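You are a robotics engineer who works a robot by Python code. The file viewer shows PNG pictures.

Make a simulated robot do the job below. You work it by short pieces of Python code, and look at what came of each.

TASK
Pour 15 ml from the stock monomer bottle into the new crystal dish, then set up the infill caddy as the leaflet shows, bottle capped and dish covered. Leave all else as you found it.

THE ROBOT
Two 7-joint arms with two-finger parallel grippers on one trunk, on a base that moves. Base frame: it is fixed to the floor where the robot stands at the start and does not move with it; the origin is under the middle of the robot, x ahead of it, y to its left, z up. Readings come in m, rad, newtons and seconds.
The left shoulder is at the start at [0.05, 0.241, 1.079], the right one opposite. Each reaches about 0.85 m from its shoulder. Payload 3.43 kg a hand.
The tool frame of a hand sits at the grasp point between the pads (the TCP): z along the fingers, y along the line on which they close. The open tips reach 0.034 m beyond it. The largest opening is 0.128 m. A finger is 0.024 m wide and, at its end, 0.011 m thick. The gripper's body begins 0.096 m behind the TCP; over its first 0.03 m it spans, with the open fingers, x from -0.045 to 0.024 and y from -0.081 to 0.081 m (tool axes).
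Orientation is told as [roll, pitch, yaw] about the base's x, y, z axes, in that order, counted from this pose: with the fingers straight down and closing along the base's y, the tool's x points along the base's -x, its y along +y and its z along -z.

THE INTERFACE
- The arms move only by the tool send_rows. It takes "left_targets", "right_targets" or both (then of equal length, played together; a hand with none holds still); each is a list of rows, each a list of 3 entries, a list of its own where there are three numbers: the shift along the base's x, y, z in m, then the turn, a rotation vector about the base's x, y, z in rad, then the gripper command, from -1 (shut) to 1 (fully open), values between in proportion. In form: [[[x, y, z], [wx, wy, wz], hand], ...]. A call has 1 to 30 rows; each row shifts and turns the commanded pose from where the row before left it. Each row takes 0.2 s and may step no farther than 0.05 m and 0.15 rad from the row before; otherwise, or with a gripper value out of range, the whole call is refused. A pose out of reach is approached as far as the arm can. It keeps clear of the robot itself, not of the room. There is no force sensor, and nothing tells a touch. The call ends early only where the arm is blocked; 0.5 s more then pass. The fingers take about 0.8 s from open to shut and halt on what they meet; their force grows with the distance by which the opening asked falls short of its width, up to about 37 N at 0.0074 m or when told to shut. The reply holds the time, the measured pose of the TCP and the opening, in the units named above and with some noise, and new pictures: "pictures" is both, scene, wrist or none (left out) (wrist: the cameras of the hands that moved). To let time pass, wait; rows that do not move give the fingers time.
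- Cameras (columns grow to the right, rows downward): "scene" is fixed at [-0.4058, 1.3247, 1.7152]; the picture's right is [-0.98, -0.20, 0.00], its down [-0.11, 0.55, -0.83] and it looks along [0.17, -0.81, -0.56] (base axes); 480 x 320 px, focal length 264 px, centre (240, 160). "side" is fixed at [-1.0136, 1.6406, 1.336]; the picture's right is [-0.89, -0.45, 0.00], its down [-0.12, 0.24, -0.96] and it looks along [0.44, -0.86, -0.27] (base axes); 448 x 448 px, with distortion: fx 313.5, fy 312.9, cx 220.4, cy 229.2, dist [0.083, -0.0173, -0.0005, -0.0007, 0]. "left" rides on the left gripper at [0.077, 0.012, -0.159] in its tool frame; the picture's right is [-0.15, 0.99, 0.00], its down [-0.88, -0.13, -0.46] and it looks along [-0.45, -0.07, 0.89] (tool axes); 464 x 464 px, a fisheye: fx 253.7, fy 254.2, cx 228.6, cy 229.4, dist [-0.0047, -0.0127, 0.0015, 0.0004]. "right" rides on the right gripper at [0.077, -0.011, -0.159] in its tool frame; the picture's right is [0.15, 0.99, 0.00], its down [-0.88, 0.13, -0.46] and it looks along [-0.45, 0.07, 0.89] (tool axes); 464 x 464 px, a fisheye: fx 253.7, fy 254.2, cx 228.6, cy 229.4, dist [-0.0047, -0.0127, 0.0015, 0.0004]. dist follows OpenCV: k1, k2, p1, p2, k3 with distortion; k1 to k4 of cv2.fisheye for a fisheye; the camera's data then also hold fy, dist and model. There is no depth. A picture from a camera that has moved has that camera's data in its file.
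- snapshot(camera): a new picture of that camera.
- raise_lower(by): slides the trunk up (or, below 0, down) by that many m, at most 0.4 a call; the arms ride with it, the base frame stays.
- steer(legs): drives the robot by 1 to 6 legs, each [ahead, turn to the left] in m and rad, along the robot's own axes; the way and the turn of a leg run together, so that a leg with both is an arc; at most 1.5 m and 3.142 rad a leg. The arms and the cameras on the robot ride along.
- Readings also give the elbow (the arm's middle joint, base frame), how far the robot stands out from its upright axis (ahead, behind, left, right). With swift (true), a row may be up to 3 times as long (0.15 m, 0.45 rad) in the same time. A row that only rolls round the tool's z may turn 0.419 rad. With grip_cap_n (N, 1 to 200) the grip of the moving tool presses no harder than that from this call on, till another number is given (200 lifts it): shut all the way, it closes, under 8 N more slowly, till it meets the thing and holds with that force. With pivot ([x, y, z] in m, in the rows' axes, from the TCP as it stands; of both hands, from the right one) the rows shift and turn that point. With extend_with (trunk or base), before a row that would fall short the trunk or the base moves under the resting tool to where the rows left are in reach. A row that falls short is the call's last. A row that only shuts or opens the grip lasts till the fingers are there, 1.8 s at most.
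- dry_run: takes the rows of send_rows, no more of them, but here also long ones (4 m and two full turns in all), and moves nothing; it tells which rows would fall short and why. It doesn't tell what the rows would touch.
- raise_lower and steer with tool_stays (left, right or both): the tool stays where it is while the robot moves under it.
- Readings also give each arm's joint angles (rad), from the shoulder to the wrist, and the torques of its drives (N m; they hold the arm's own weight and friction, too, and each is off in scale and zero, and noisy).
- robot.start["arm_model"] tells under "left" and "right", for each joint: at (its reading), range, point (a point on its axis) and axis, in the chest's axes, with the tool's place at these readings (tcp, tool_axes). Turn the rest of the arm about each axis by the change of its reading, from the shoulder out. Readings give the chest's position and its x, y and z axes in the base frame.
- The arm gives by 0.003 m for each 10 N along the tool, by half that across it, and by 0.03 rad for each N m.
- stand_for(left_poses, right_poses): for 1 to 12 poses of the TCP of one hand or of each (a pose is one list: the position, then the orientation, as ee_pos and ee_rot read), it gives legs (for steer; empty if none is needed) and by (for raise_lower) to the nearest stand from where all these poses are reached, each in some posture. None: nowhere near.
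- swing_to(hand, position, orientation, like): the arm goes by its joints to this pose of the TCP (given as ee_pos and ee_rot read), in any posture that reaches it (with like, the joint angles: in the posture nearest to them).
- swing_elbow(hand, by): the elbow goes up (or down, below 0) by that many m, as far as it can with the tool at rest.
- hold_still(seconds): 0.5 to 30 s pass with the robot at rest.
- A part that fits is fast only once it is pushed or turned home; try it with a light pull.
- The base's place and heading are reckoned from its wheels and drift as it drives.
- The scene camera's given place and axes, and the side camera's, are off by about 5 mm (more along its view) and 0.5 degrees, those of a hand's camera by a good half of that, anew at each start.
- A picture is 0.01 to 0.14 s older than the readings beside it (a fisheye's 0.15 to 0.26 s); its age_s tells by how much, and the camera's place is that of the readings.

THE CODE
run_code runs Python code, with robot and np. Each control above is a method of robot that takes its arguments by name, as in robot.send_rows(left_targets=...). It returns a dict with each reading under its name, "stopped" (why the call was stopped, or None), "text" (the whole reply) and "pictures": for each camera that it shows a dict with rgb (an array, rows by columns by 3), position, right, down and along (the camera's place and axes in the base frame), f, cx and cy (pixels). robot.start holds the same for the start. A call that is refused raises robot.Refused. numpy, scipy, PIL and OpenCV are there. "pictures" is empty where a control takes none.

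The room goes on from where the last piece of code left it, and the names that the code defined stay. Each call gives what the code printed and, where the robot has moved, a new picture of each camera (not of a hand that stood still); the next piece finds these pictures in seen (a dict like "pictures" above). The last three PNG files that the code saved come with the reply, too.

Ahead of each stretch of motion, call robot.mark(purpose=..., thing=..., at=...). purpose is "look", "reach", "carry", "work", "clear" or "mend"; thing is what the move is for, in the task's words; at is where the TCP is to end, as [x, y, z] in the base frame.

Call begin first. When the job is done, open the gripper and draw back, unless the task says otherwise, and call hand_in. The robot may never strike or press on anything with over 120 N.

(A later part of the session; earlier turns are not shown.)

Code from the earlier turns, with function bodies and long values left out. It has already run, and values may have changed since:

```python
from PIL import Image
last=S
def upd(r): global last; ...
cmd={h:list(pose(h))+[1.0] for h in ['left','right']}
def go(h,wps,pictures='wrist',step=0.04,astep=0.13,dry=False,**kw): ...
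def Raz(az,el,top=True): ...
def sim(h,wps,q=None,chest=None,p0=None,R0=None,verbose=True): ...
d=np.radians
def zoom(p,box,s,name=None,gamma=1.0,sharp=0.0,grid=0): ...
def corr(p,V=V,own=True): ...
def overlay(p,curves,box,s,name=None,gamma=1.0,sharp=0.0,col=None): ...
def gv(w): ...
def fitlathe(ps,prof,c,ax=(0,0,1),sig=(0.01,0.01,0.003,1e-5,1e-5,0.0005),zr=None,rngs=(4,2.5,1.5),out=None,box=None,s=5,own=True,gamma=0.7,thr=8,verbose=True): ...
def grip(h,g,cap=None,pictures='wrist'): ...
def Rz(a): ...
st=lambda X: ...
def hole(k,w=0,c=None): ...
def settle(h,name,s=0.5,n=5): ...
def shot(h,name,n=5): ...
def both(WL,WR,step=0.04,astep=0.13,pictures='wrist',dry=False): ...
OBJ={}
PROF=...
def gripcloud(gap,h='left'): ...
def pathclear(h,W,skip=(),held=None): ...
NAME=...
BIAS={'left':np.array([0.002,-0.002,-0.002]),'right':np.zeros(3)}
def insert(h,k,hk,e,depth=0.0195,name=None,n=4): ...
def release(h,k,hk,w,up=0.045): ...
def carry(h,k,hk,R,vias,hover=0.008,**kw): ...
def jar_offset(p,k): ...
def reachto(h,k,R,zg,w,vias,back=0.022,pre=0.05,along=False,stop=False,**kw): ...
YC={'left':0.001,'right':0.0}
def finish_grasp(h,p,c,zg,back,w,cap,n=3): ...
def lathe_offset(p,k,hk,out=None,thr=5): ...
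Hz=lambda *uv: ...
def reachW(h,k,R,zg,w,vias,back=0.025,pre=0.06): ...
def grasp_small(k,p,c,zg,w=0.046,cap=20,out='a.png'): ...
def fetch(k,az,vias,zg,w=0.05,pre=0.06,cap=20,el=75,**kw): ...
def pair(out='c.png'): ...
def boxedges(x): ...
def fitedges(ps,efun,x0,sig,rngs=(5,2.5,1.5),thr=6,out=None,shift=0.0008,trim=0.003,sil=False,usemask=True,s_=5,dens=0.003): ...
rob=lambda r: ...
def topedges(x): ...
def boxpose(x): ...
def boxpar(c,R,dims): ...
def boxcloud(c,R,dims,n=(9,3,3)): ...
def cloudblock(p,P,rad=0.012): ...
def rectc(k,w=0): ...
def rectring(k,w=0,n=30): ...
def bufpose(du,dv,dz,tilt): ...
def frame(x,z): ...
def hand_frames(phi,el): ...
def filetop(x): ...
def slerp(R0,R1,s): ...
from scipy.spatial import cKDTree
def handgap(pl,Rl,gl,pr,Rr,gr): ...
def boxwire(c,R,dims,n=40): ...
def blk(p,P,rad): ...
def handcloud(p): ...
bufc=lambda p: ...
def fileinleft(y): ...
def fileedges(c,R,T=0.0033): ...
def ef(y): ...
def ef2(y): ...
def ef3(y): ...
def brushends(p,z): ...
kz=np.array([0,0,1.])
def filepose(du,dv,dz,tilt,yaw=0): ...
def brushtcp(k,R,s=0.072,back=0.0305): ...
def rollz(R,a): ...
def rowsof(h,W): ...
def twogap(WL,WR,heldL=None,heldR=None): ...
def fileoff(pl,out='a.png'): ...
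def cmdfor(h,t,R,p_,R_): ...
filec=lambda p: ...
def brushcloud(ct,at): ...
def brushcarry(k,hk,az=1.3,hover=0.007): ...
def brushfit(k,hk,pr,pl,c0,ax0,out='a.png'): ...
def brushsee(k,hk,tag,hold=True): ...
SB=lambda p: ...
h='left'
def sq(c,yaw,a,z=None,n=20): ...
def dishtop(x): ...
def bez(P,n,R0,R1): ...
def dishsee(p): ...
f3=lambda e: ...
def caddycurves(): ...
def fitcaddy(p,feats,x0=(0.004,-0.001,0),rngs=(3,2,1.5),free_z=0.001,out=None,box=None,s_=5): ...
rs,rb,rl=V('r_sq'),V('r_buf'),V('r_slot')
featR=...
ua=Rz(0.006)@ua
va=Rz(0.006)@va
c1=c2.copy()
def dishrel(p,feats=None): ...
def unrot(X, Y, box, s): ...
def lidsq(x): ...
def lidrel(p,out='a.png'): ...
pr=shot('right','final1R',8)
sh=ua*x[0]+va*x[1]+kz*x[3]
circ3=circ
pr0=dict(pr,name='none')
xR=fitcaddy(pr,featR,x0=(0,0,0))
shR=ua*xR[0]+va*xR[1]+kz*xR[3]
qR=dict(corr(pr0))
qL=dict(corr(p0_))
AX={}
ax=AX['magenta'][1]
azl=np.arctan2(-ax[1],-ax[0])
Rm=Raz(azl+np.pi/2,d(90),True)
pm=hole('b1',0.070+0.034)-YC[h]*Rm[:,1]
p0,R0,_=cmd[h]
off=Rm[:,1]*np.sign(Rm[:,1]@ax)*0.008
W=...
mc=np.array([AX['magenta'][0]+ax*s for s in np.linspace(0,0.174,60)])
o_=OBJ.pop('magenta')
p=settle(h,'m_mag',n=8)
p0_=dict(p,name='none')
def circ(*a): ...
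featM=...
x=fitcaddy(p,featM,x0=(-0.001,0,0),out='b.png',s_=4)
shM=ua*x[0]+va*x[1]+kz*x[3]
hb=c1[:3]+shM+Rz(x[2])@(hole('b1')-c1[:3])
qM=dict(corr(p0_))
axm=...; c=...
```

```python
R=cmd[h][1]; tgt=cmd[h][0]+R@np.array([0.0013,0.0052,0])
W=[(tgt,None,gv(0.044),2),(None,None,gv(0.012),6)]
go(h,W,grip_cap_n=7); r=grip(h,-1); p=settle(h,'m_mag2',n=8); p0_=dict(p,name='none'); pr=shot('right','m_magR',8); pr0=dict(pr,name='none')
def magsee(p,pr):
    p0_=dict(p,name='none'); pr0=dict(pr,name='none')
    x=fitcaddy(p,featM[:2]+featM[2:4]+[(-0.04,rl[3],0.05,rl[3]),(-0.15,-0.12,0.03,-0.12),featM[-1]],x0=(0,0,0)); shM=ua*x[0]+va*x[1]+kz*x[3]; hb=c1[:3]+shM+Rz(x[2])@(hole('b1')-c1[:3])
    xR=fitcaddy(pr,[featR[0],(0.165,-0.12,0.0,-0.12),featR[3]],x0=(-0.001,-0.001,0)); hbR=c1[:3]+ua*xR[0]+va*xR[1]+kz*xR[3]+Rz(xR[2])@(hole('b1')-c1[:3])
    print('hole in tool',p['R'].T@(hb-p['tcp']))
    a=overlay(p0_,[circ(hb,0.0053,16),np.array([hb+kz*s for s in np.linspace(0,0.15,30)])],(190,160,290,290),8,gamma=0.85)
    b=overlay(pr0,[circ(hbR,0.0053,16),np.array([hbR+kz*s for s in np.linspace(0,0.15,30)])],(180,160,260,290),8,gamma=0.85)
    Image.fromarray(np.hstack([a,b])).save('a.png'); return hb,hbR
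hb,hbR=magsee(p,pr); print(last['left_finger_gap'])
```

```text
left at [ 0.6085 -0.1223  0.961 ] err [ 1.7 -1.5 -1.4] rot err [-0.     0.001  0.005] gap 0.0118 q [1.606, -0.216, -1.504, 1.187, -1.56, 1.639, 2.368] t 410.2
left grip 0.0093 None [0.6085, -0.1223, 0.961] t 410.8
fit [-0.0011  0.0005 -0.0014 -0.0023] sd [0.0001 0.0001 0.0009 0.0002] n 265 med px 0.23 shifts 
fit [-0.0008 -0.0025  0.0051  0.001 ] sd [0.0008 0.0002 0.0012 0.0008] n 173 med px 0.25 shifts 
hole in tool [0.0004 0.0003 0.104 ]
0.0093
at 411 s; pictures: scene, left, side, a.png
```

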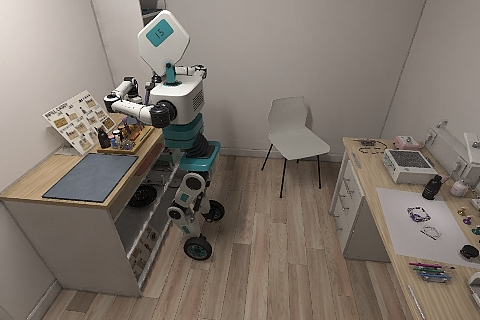

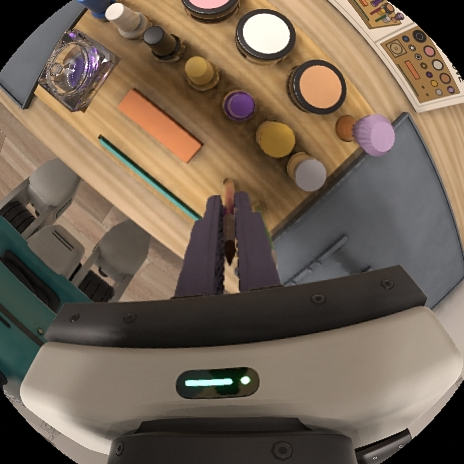

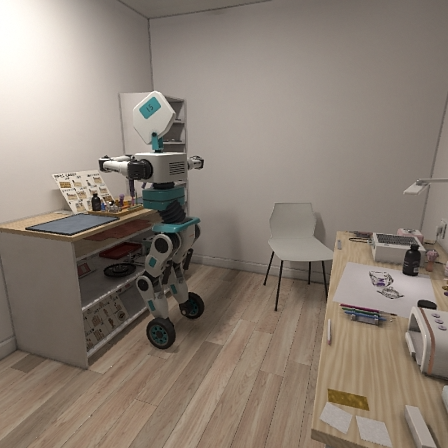

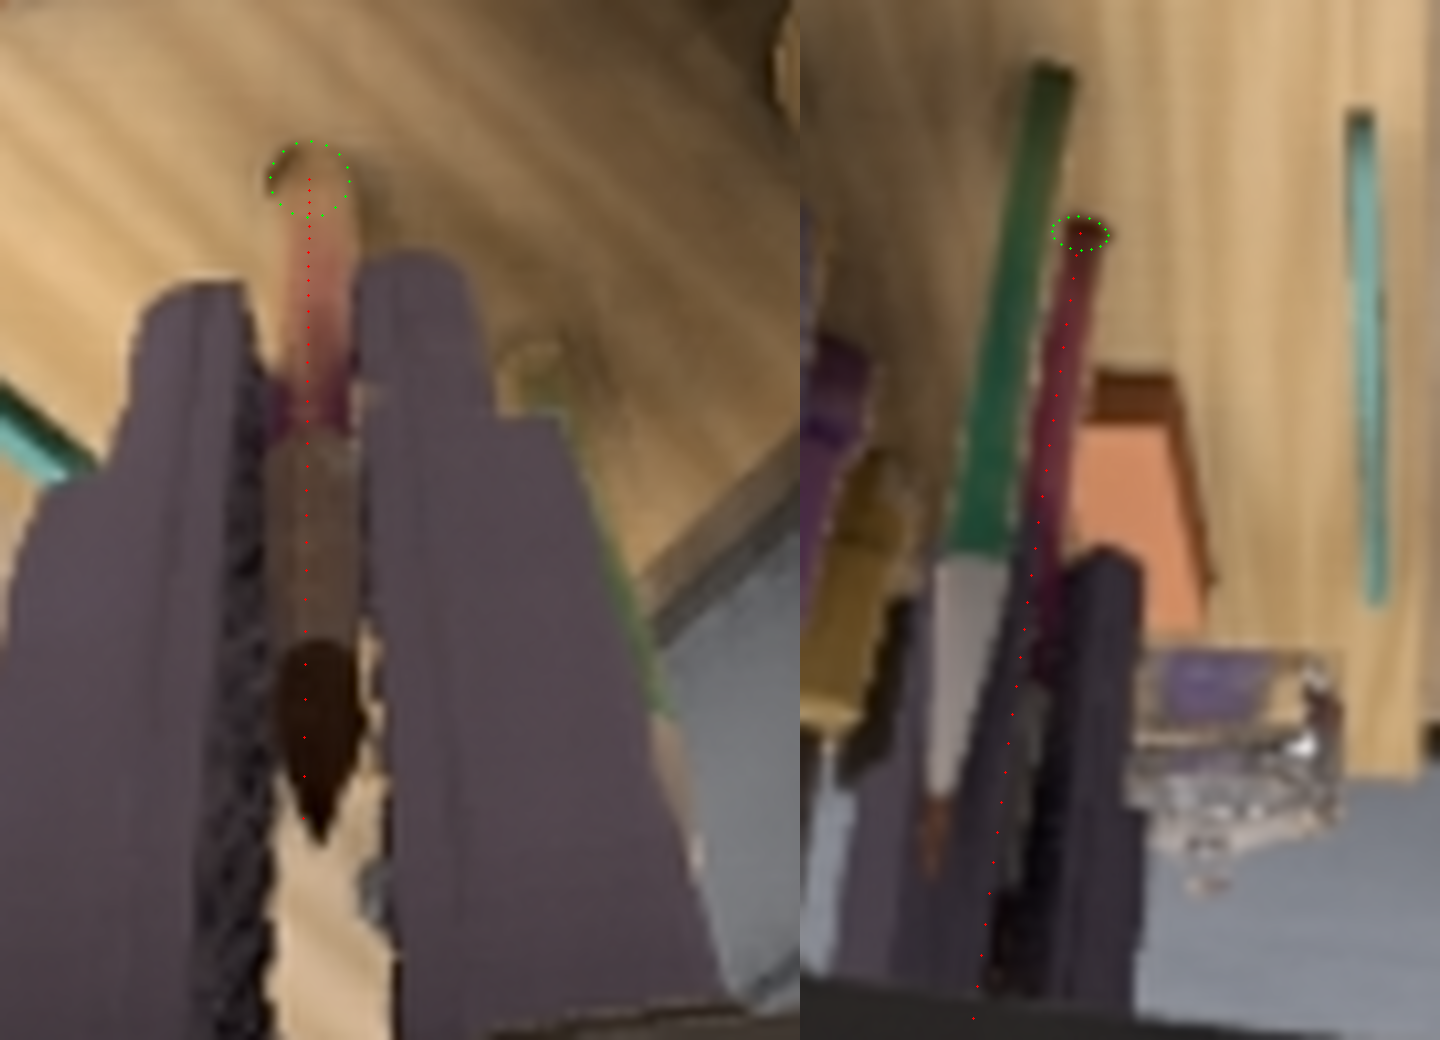

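```python
robot.mark(purpose='clear',thing=NAME['magenta'],at=(cmd[h][0]+cmd[h][1][:,0]*0.05+[0,0,0.03]).tolist())
r=upd(robot.send_rows(left_targets=[[[0,0,0],[0,0,0],gv(0.015)],[[0,0,0],[0,0,0],gv(0.04)]],pictures='wrist')); cmd[h][2]=gv(0.04)
p=settle(h,'m_mag3',s=1.0,n=8); pr=shot('right','m_magR3',8); hb,hbR=magsee(p,pr); print(last['left_finger_gap'])
```

```text
fit [-0.001   0.0005 -0.0008 -0.0023] sd [0.0001 0.0001 0.0008 0.0002] n 268 med px 0.23 shifts 
fit [-0.0008 -0.0025  0.0054  0.0009] sd [0.0008 0.0002 0.0012 0.0008] n 176 med px 0.27 shifts 
hole in tool [0.0003 0.0005 0.104 ]
0.0404
at 413 s; pictures: scene, left, side, a.png
```

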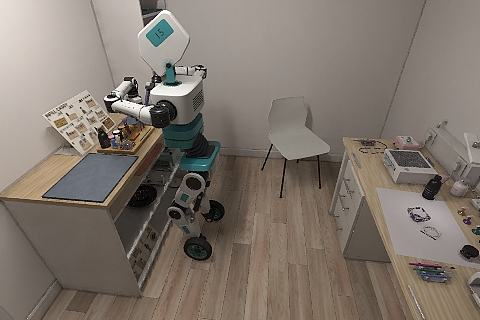

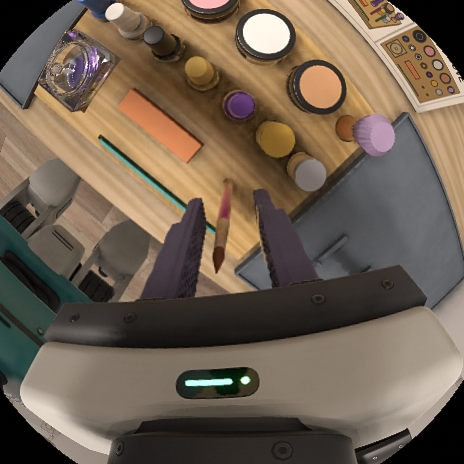

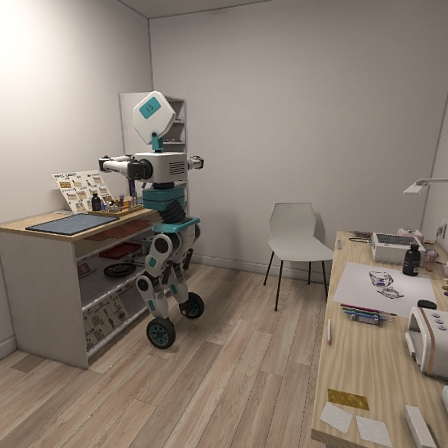

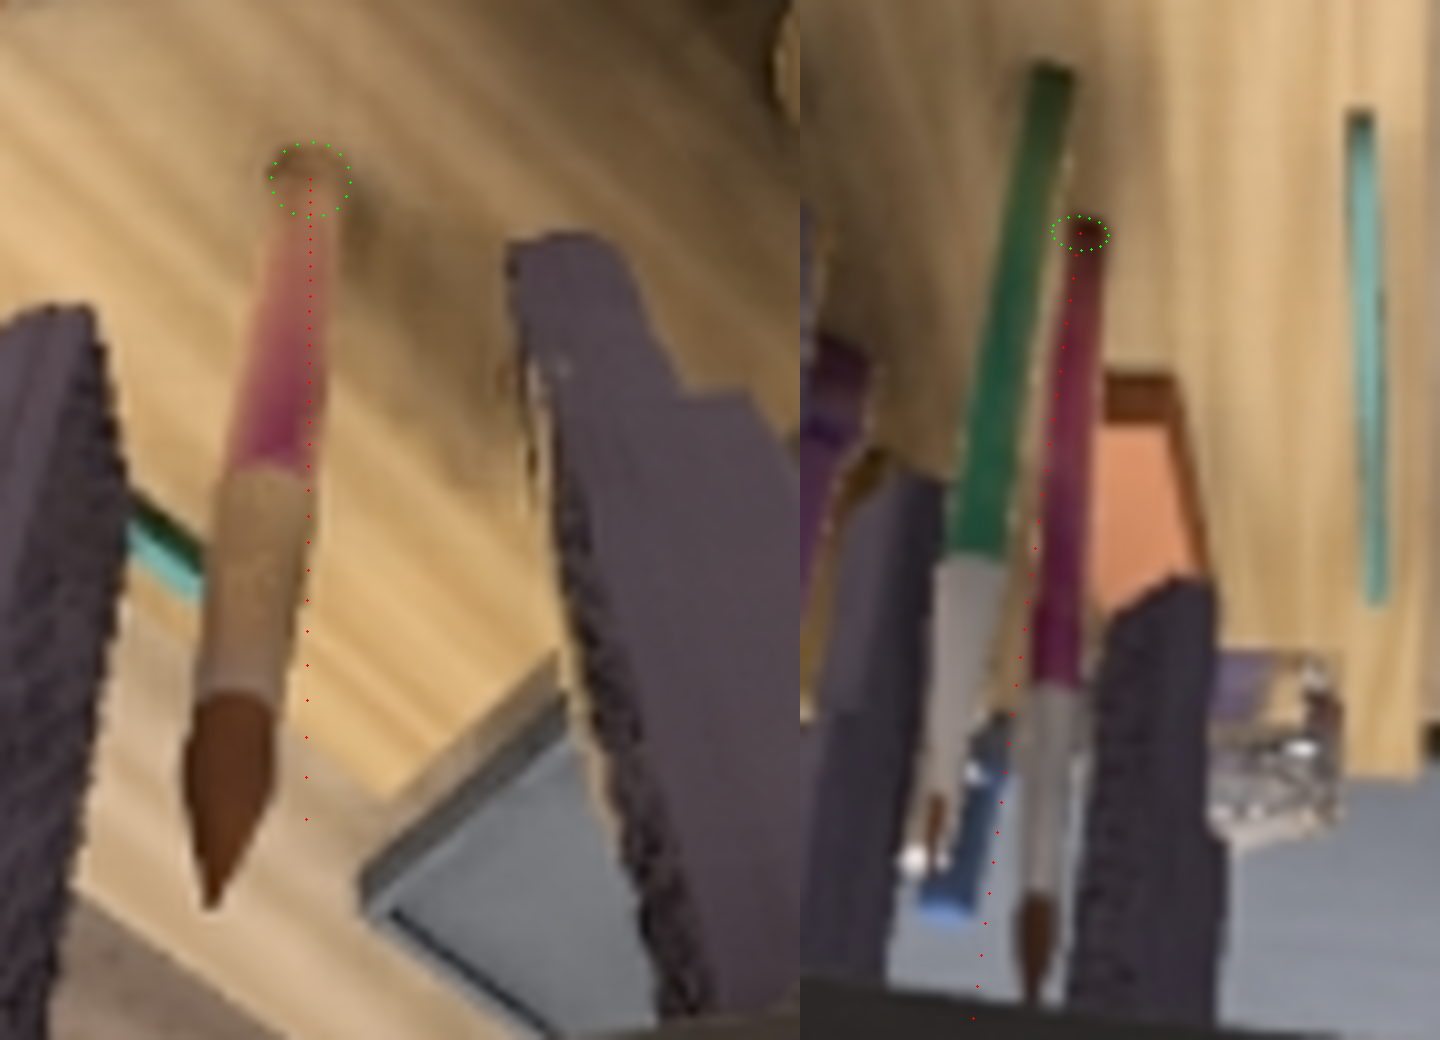

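```python
p0,R0,_=cmd['left']; Re=Raz(0.1,d(75),True); peL=np.array([0.52,0.17,1.07]); peR=np.array([0.54,-0.36,1.05])
WL=[(p0+R0[:,0]*0.04+[0,0,0.015],None,None,2),(np.array([0.61,-0.02,1.03]),slerp(R0,Re,0.3),gv(0.06),3),(peL,Re,1.0,6)]
WR=[(None,None,None,2),(peR,None,1.0,6),(None,None,None,3)]
o_=OBJ.pop('magenta'); print(pathclear('left',WL),pathclear('right',WR),both(WL,WR,dry=True),twogap(WL,WR)); OBJ['magenta']=o_
robot.mark(purpose='clear',thing='infill caddy',at=peL.tolist()); both(WL,WR,grip_cap_n=25)
p=settle('left','final2',s=1.0,n=10); pr=shot('right','final2R',8); zoom(p,(150,30,464,260),5,'a.png',gamma=0.9,sharp=0.3); zoom(pr,(100,0,340,300),4,'b.png',gamma=0.9,sharp=0.3); print(last['left_finger_gap'],last['right_finger_gap'])
```

```text
[(19, 'green'), (34, 'purple'), (86, 'gold')] [(73, 'green'), (83, 'green'), (159, 'rest')] every row is in reach [101, 121, 149, 180, 212, 250, 287, 324, 353, 385, 412]
left at [0.5196 0.1687 1.0682] err [-0.4 -1.3 -1.8] gap 0.1284 q [1.845, 0.787, -1.314, 2.346, -1.375, 1.77, 1.646] t 416.0
right at [ 0.5403 -0.3612  1.0467] err [ 0.3 -1.2 -3.3] gap 0.1279 q [1.141, 1.716, -0.955, 1.901, 2.262, -1.501, -1.185] t 416.0
0.1284 0.1279
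at 417 s; pictures: scene, right, left, side, a.png, b.png
```

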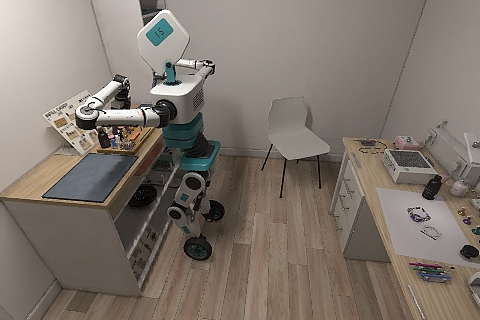

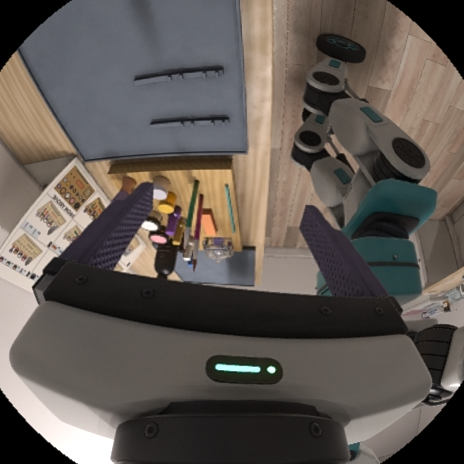

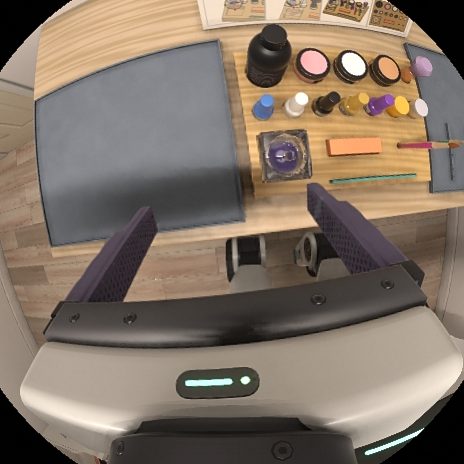

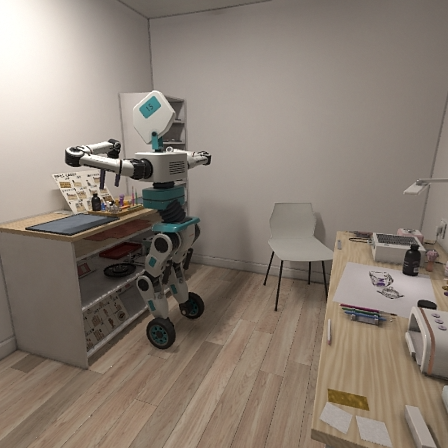

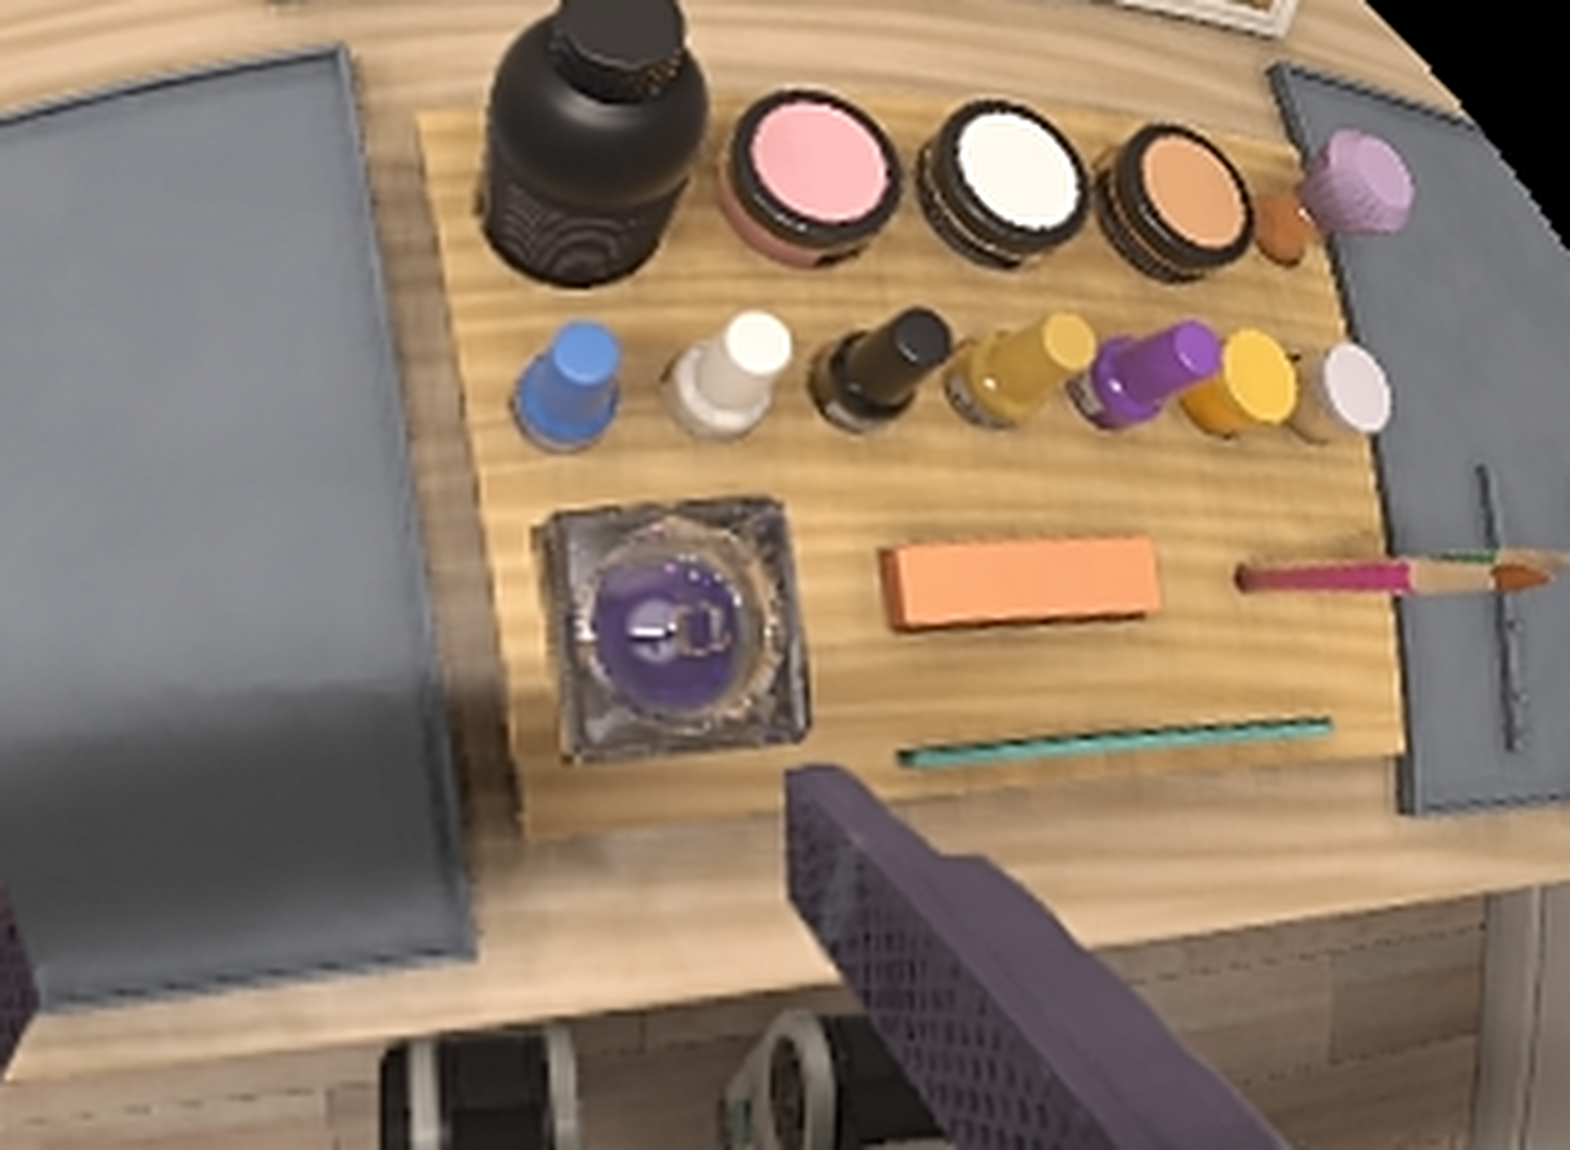

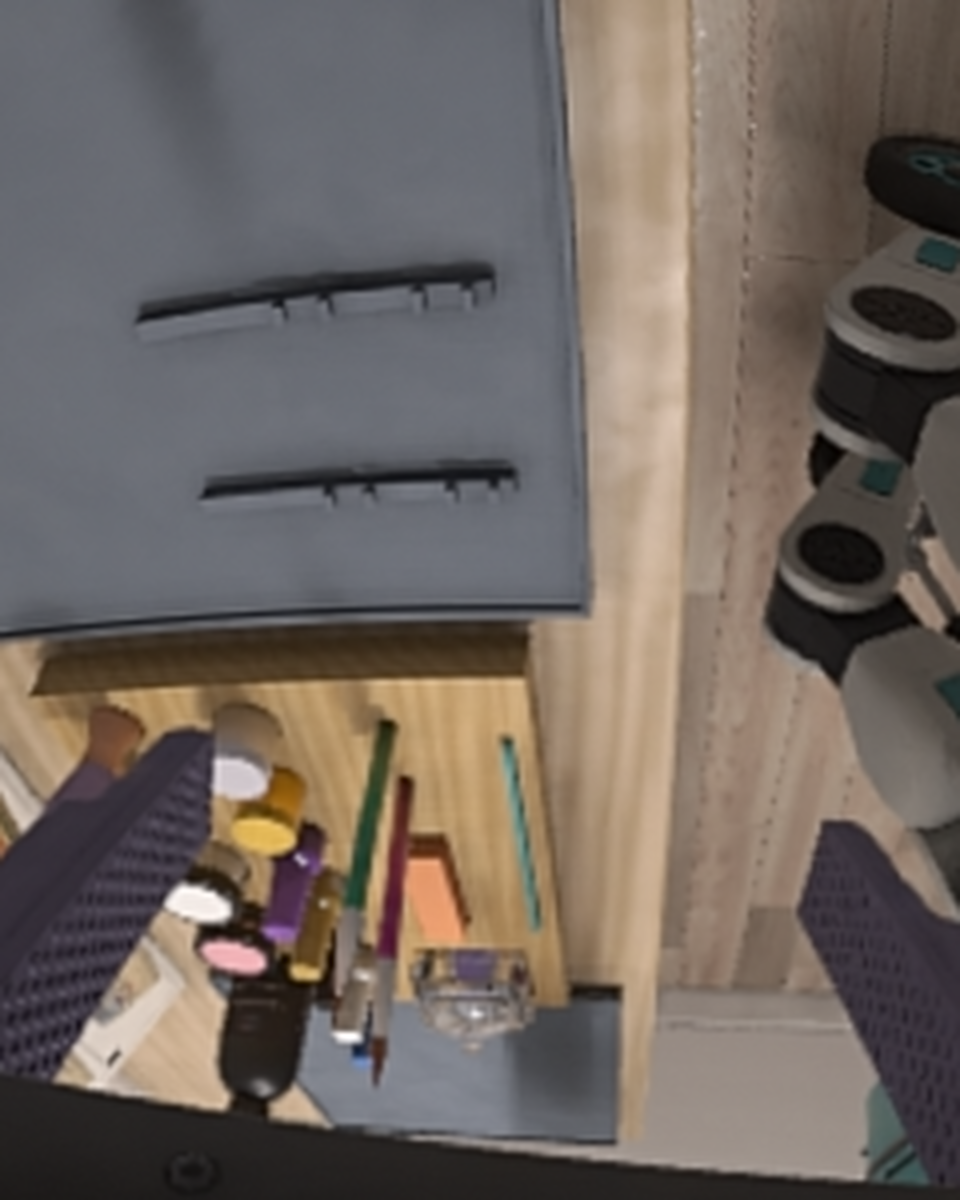

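Request:
hand_in()

```text
Handed in.
```

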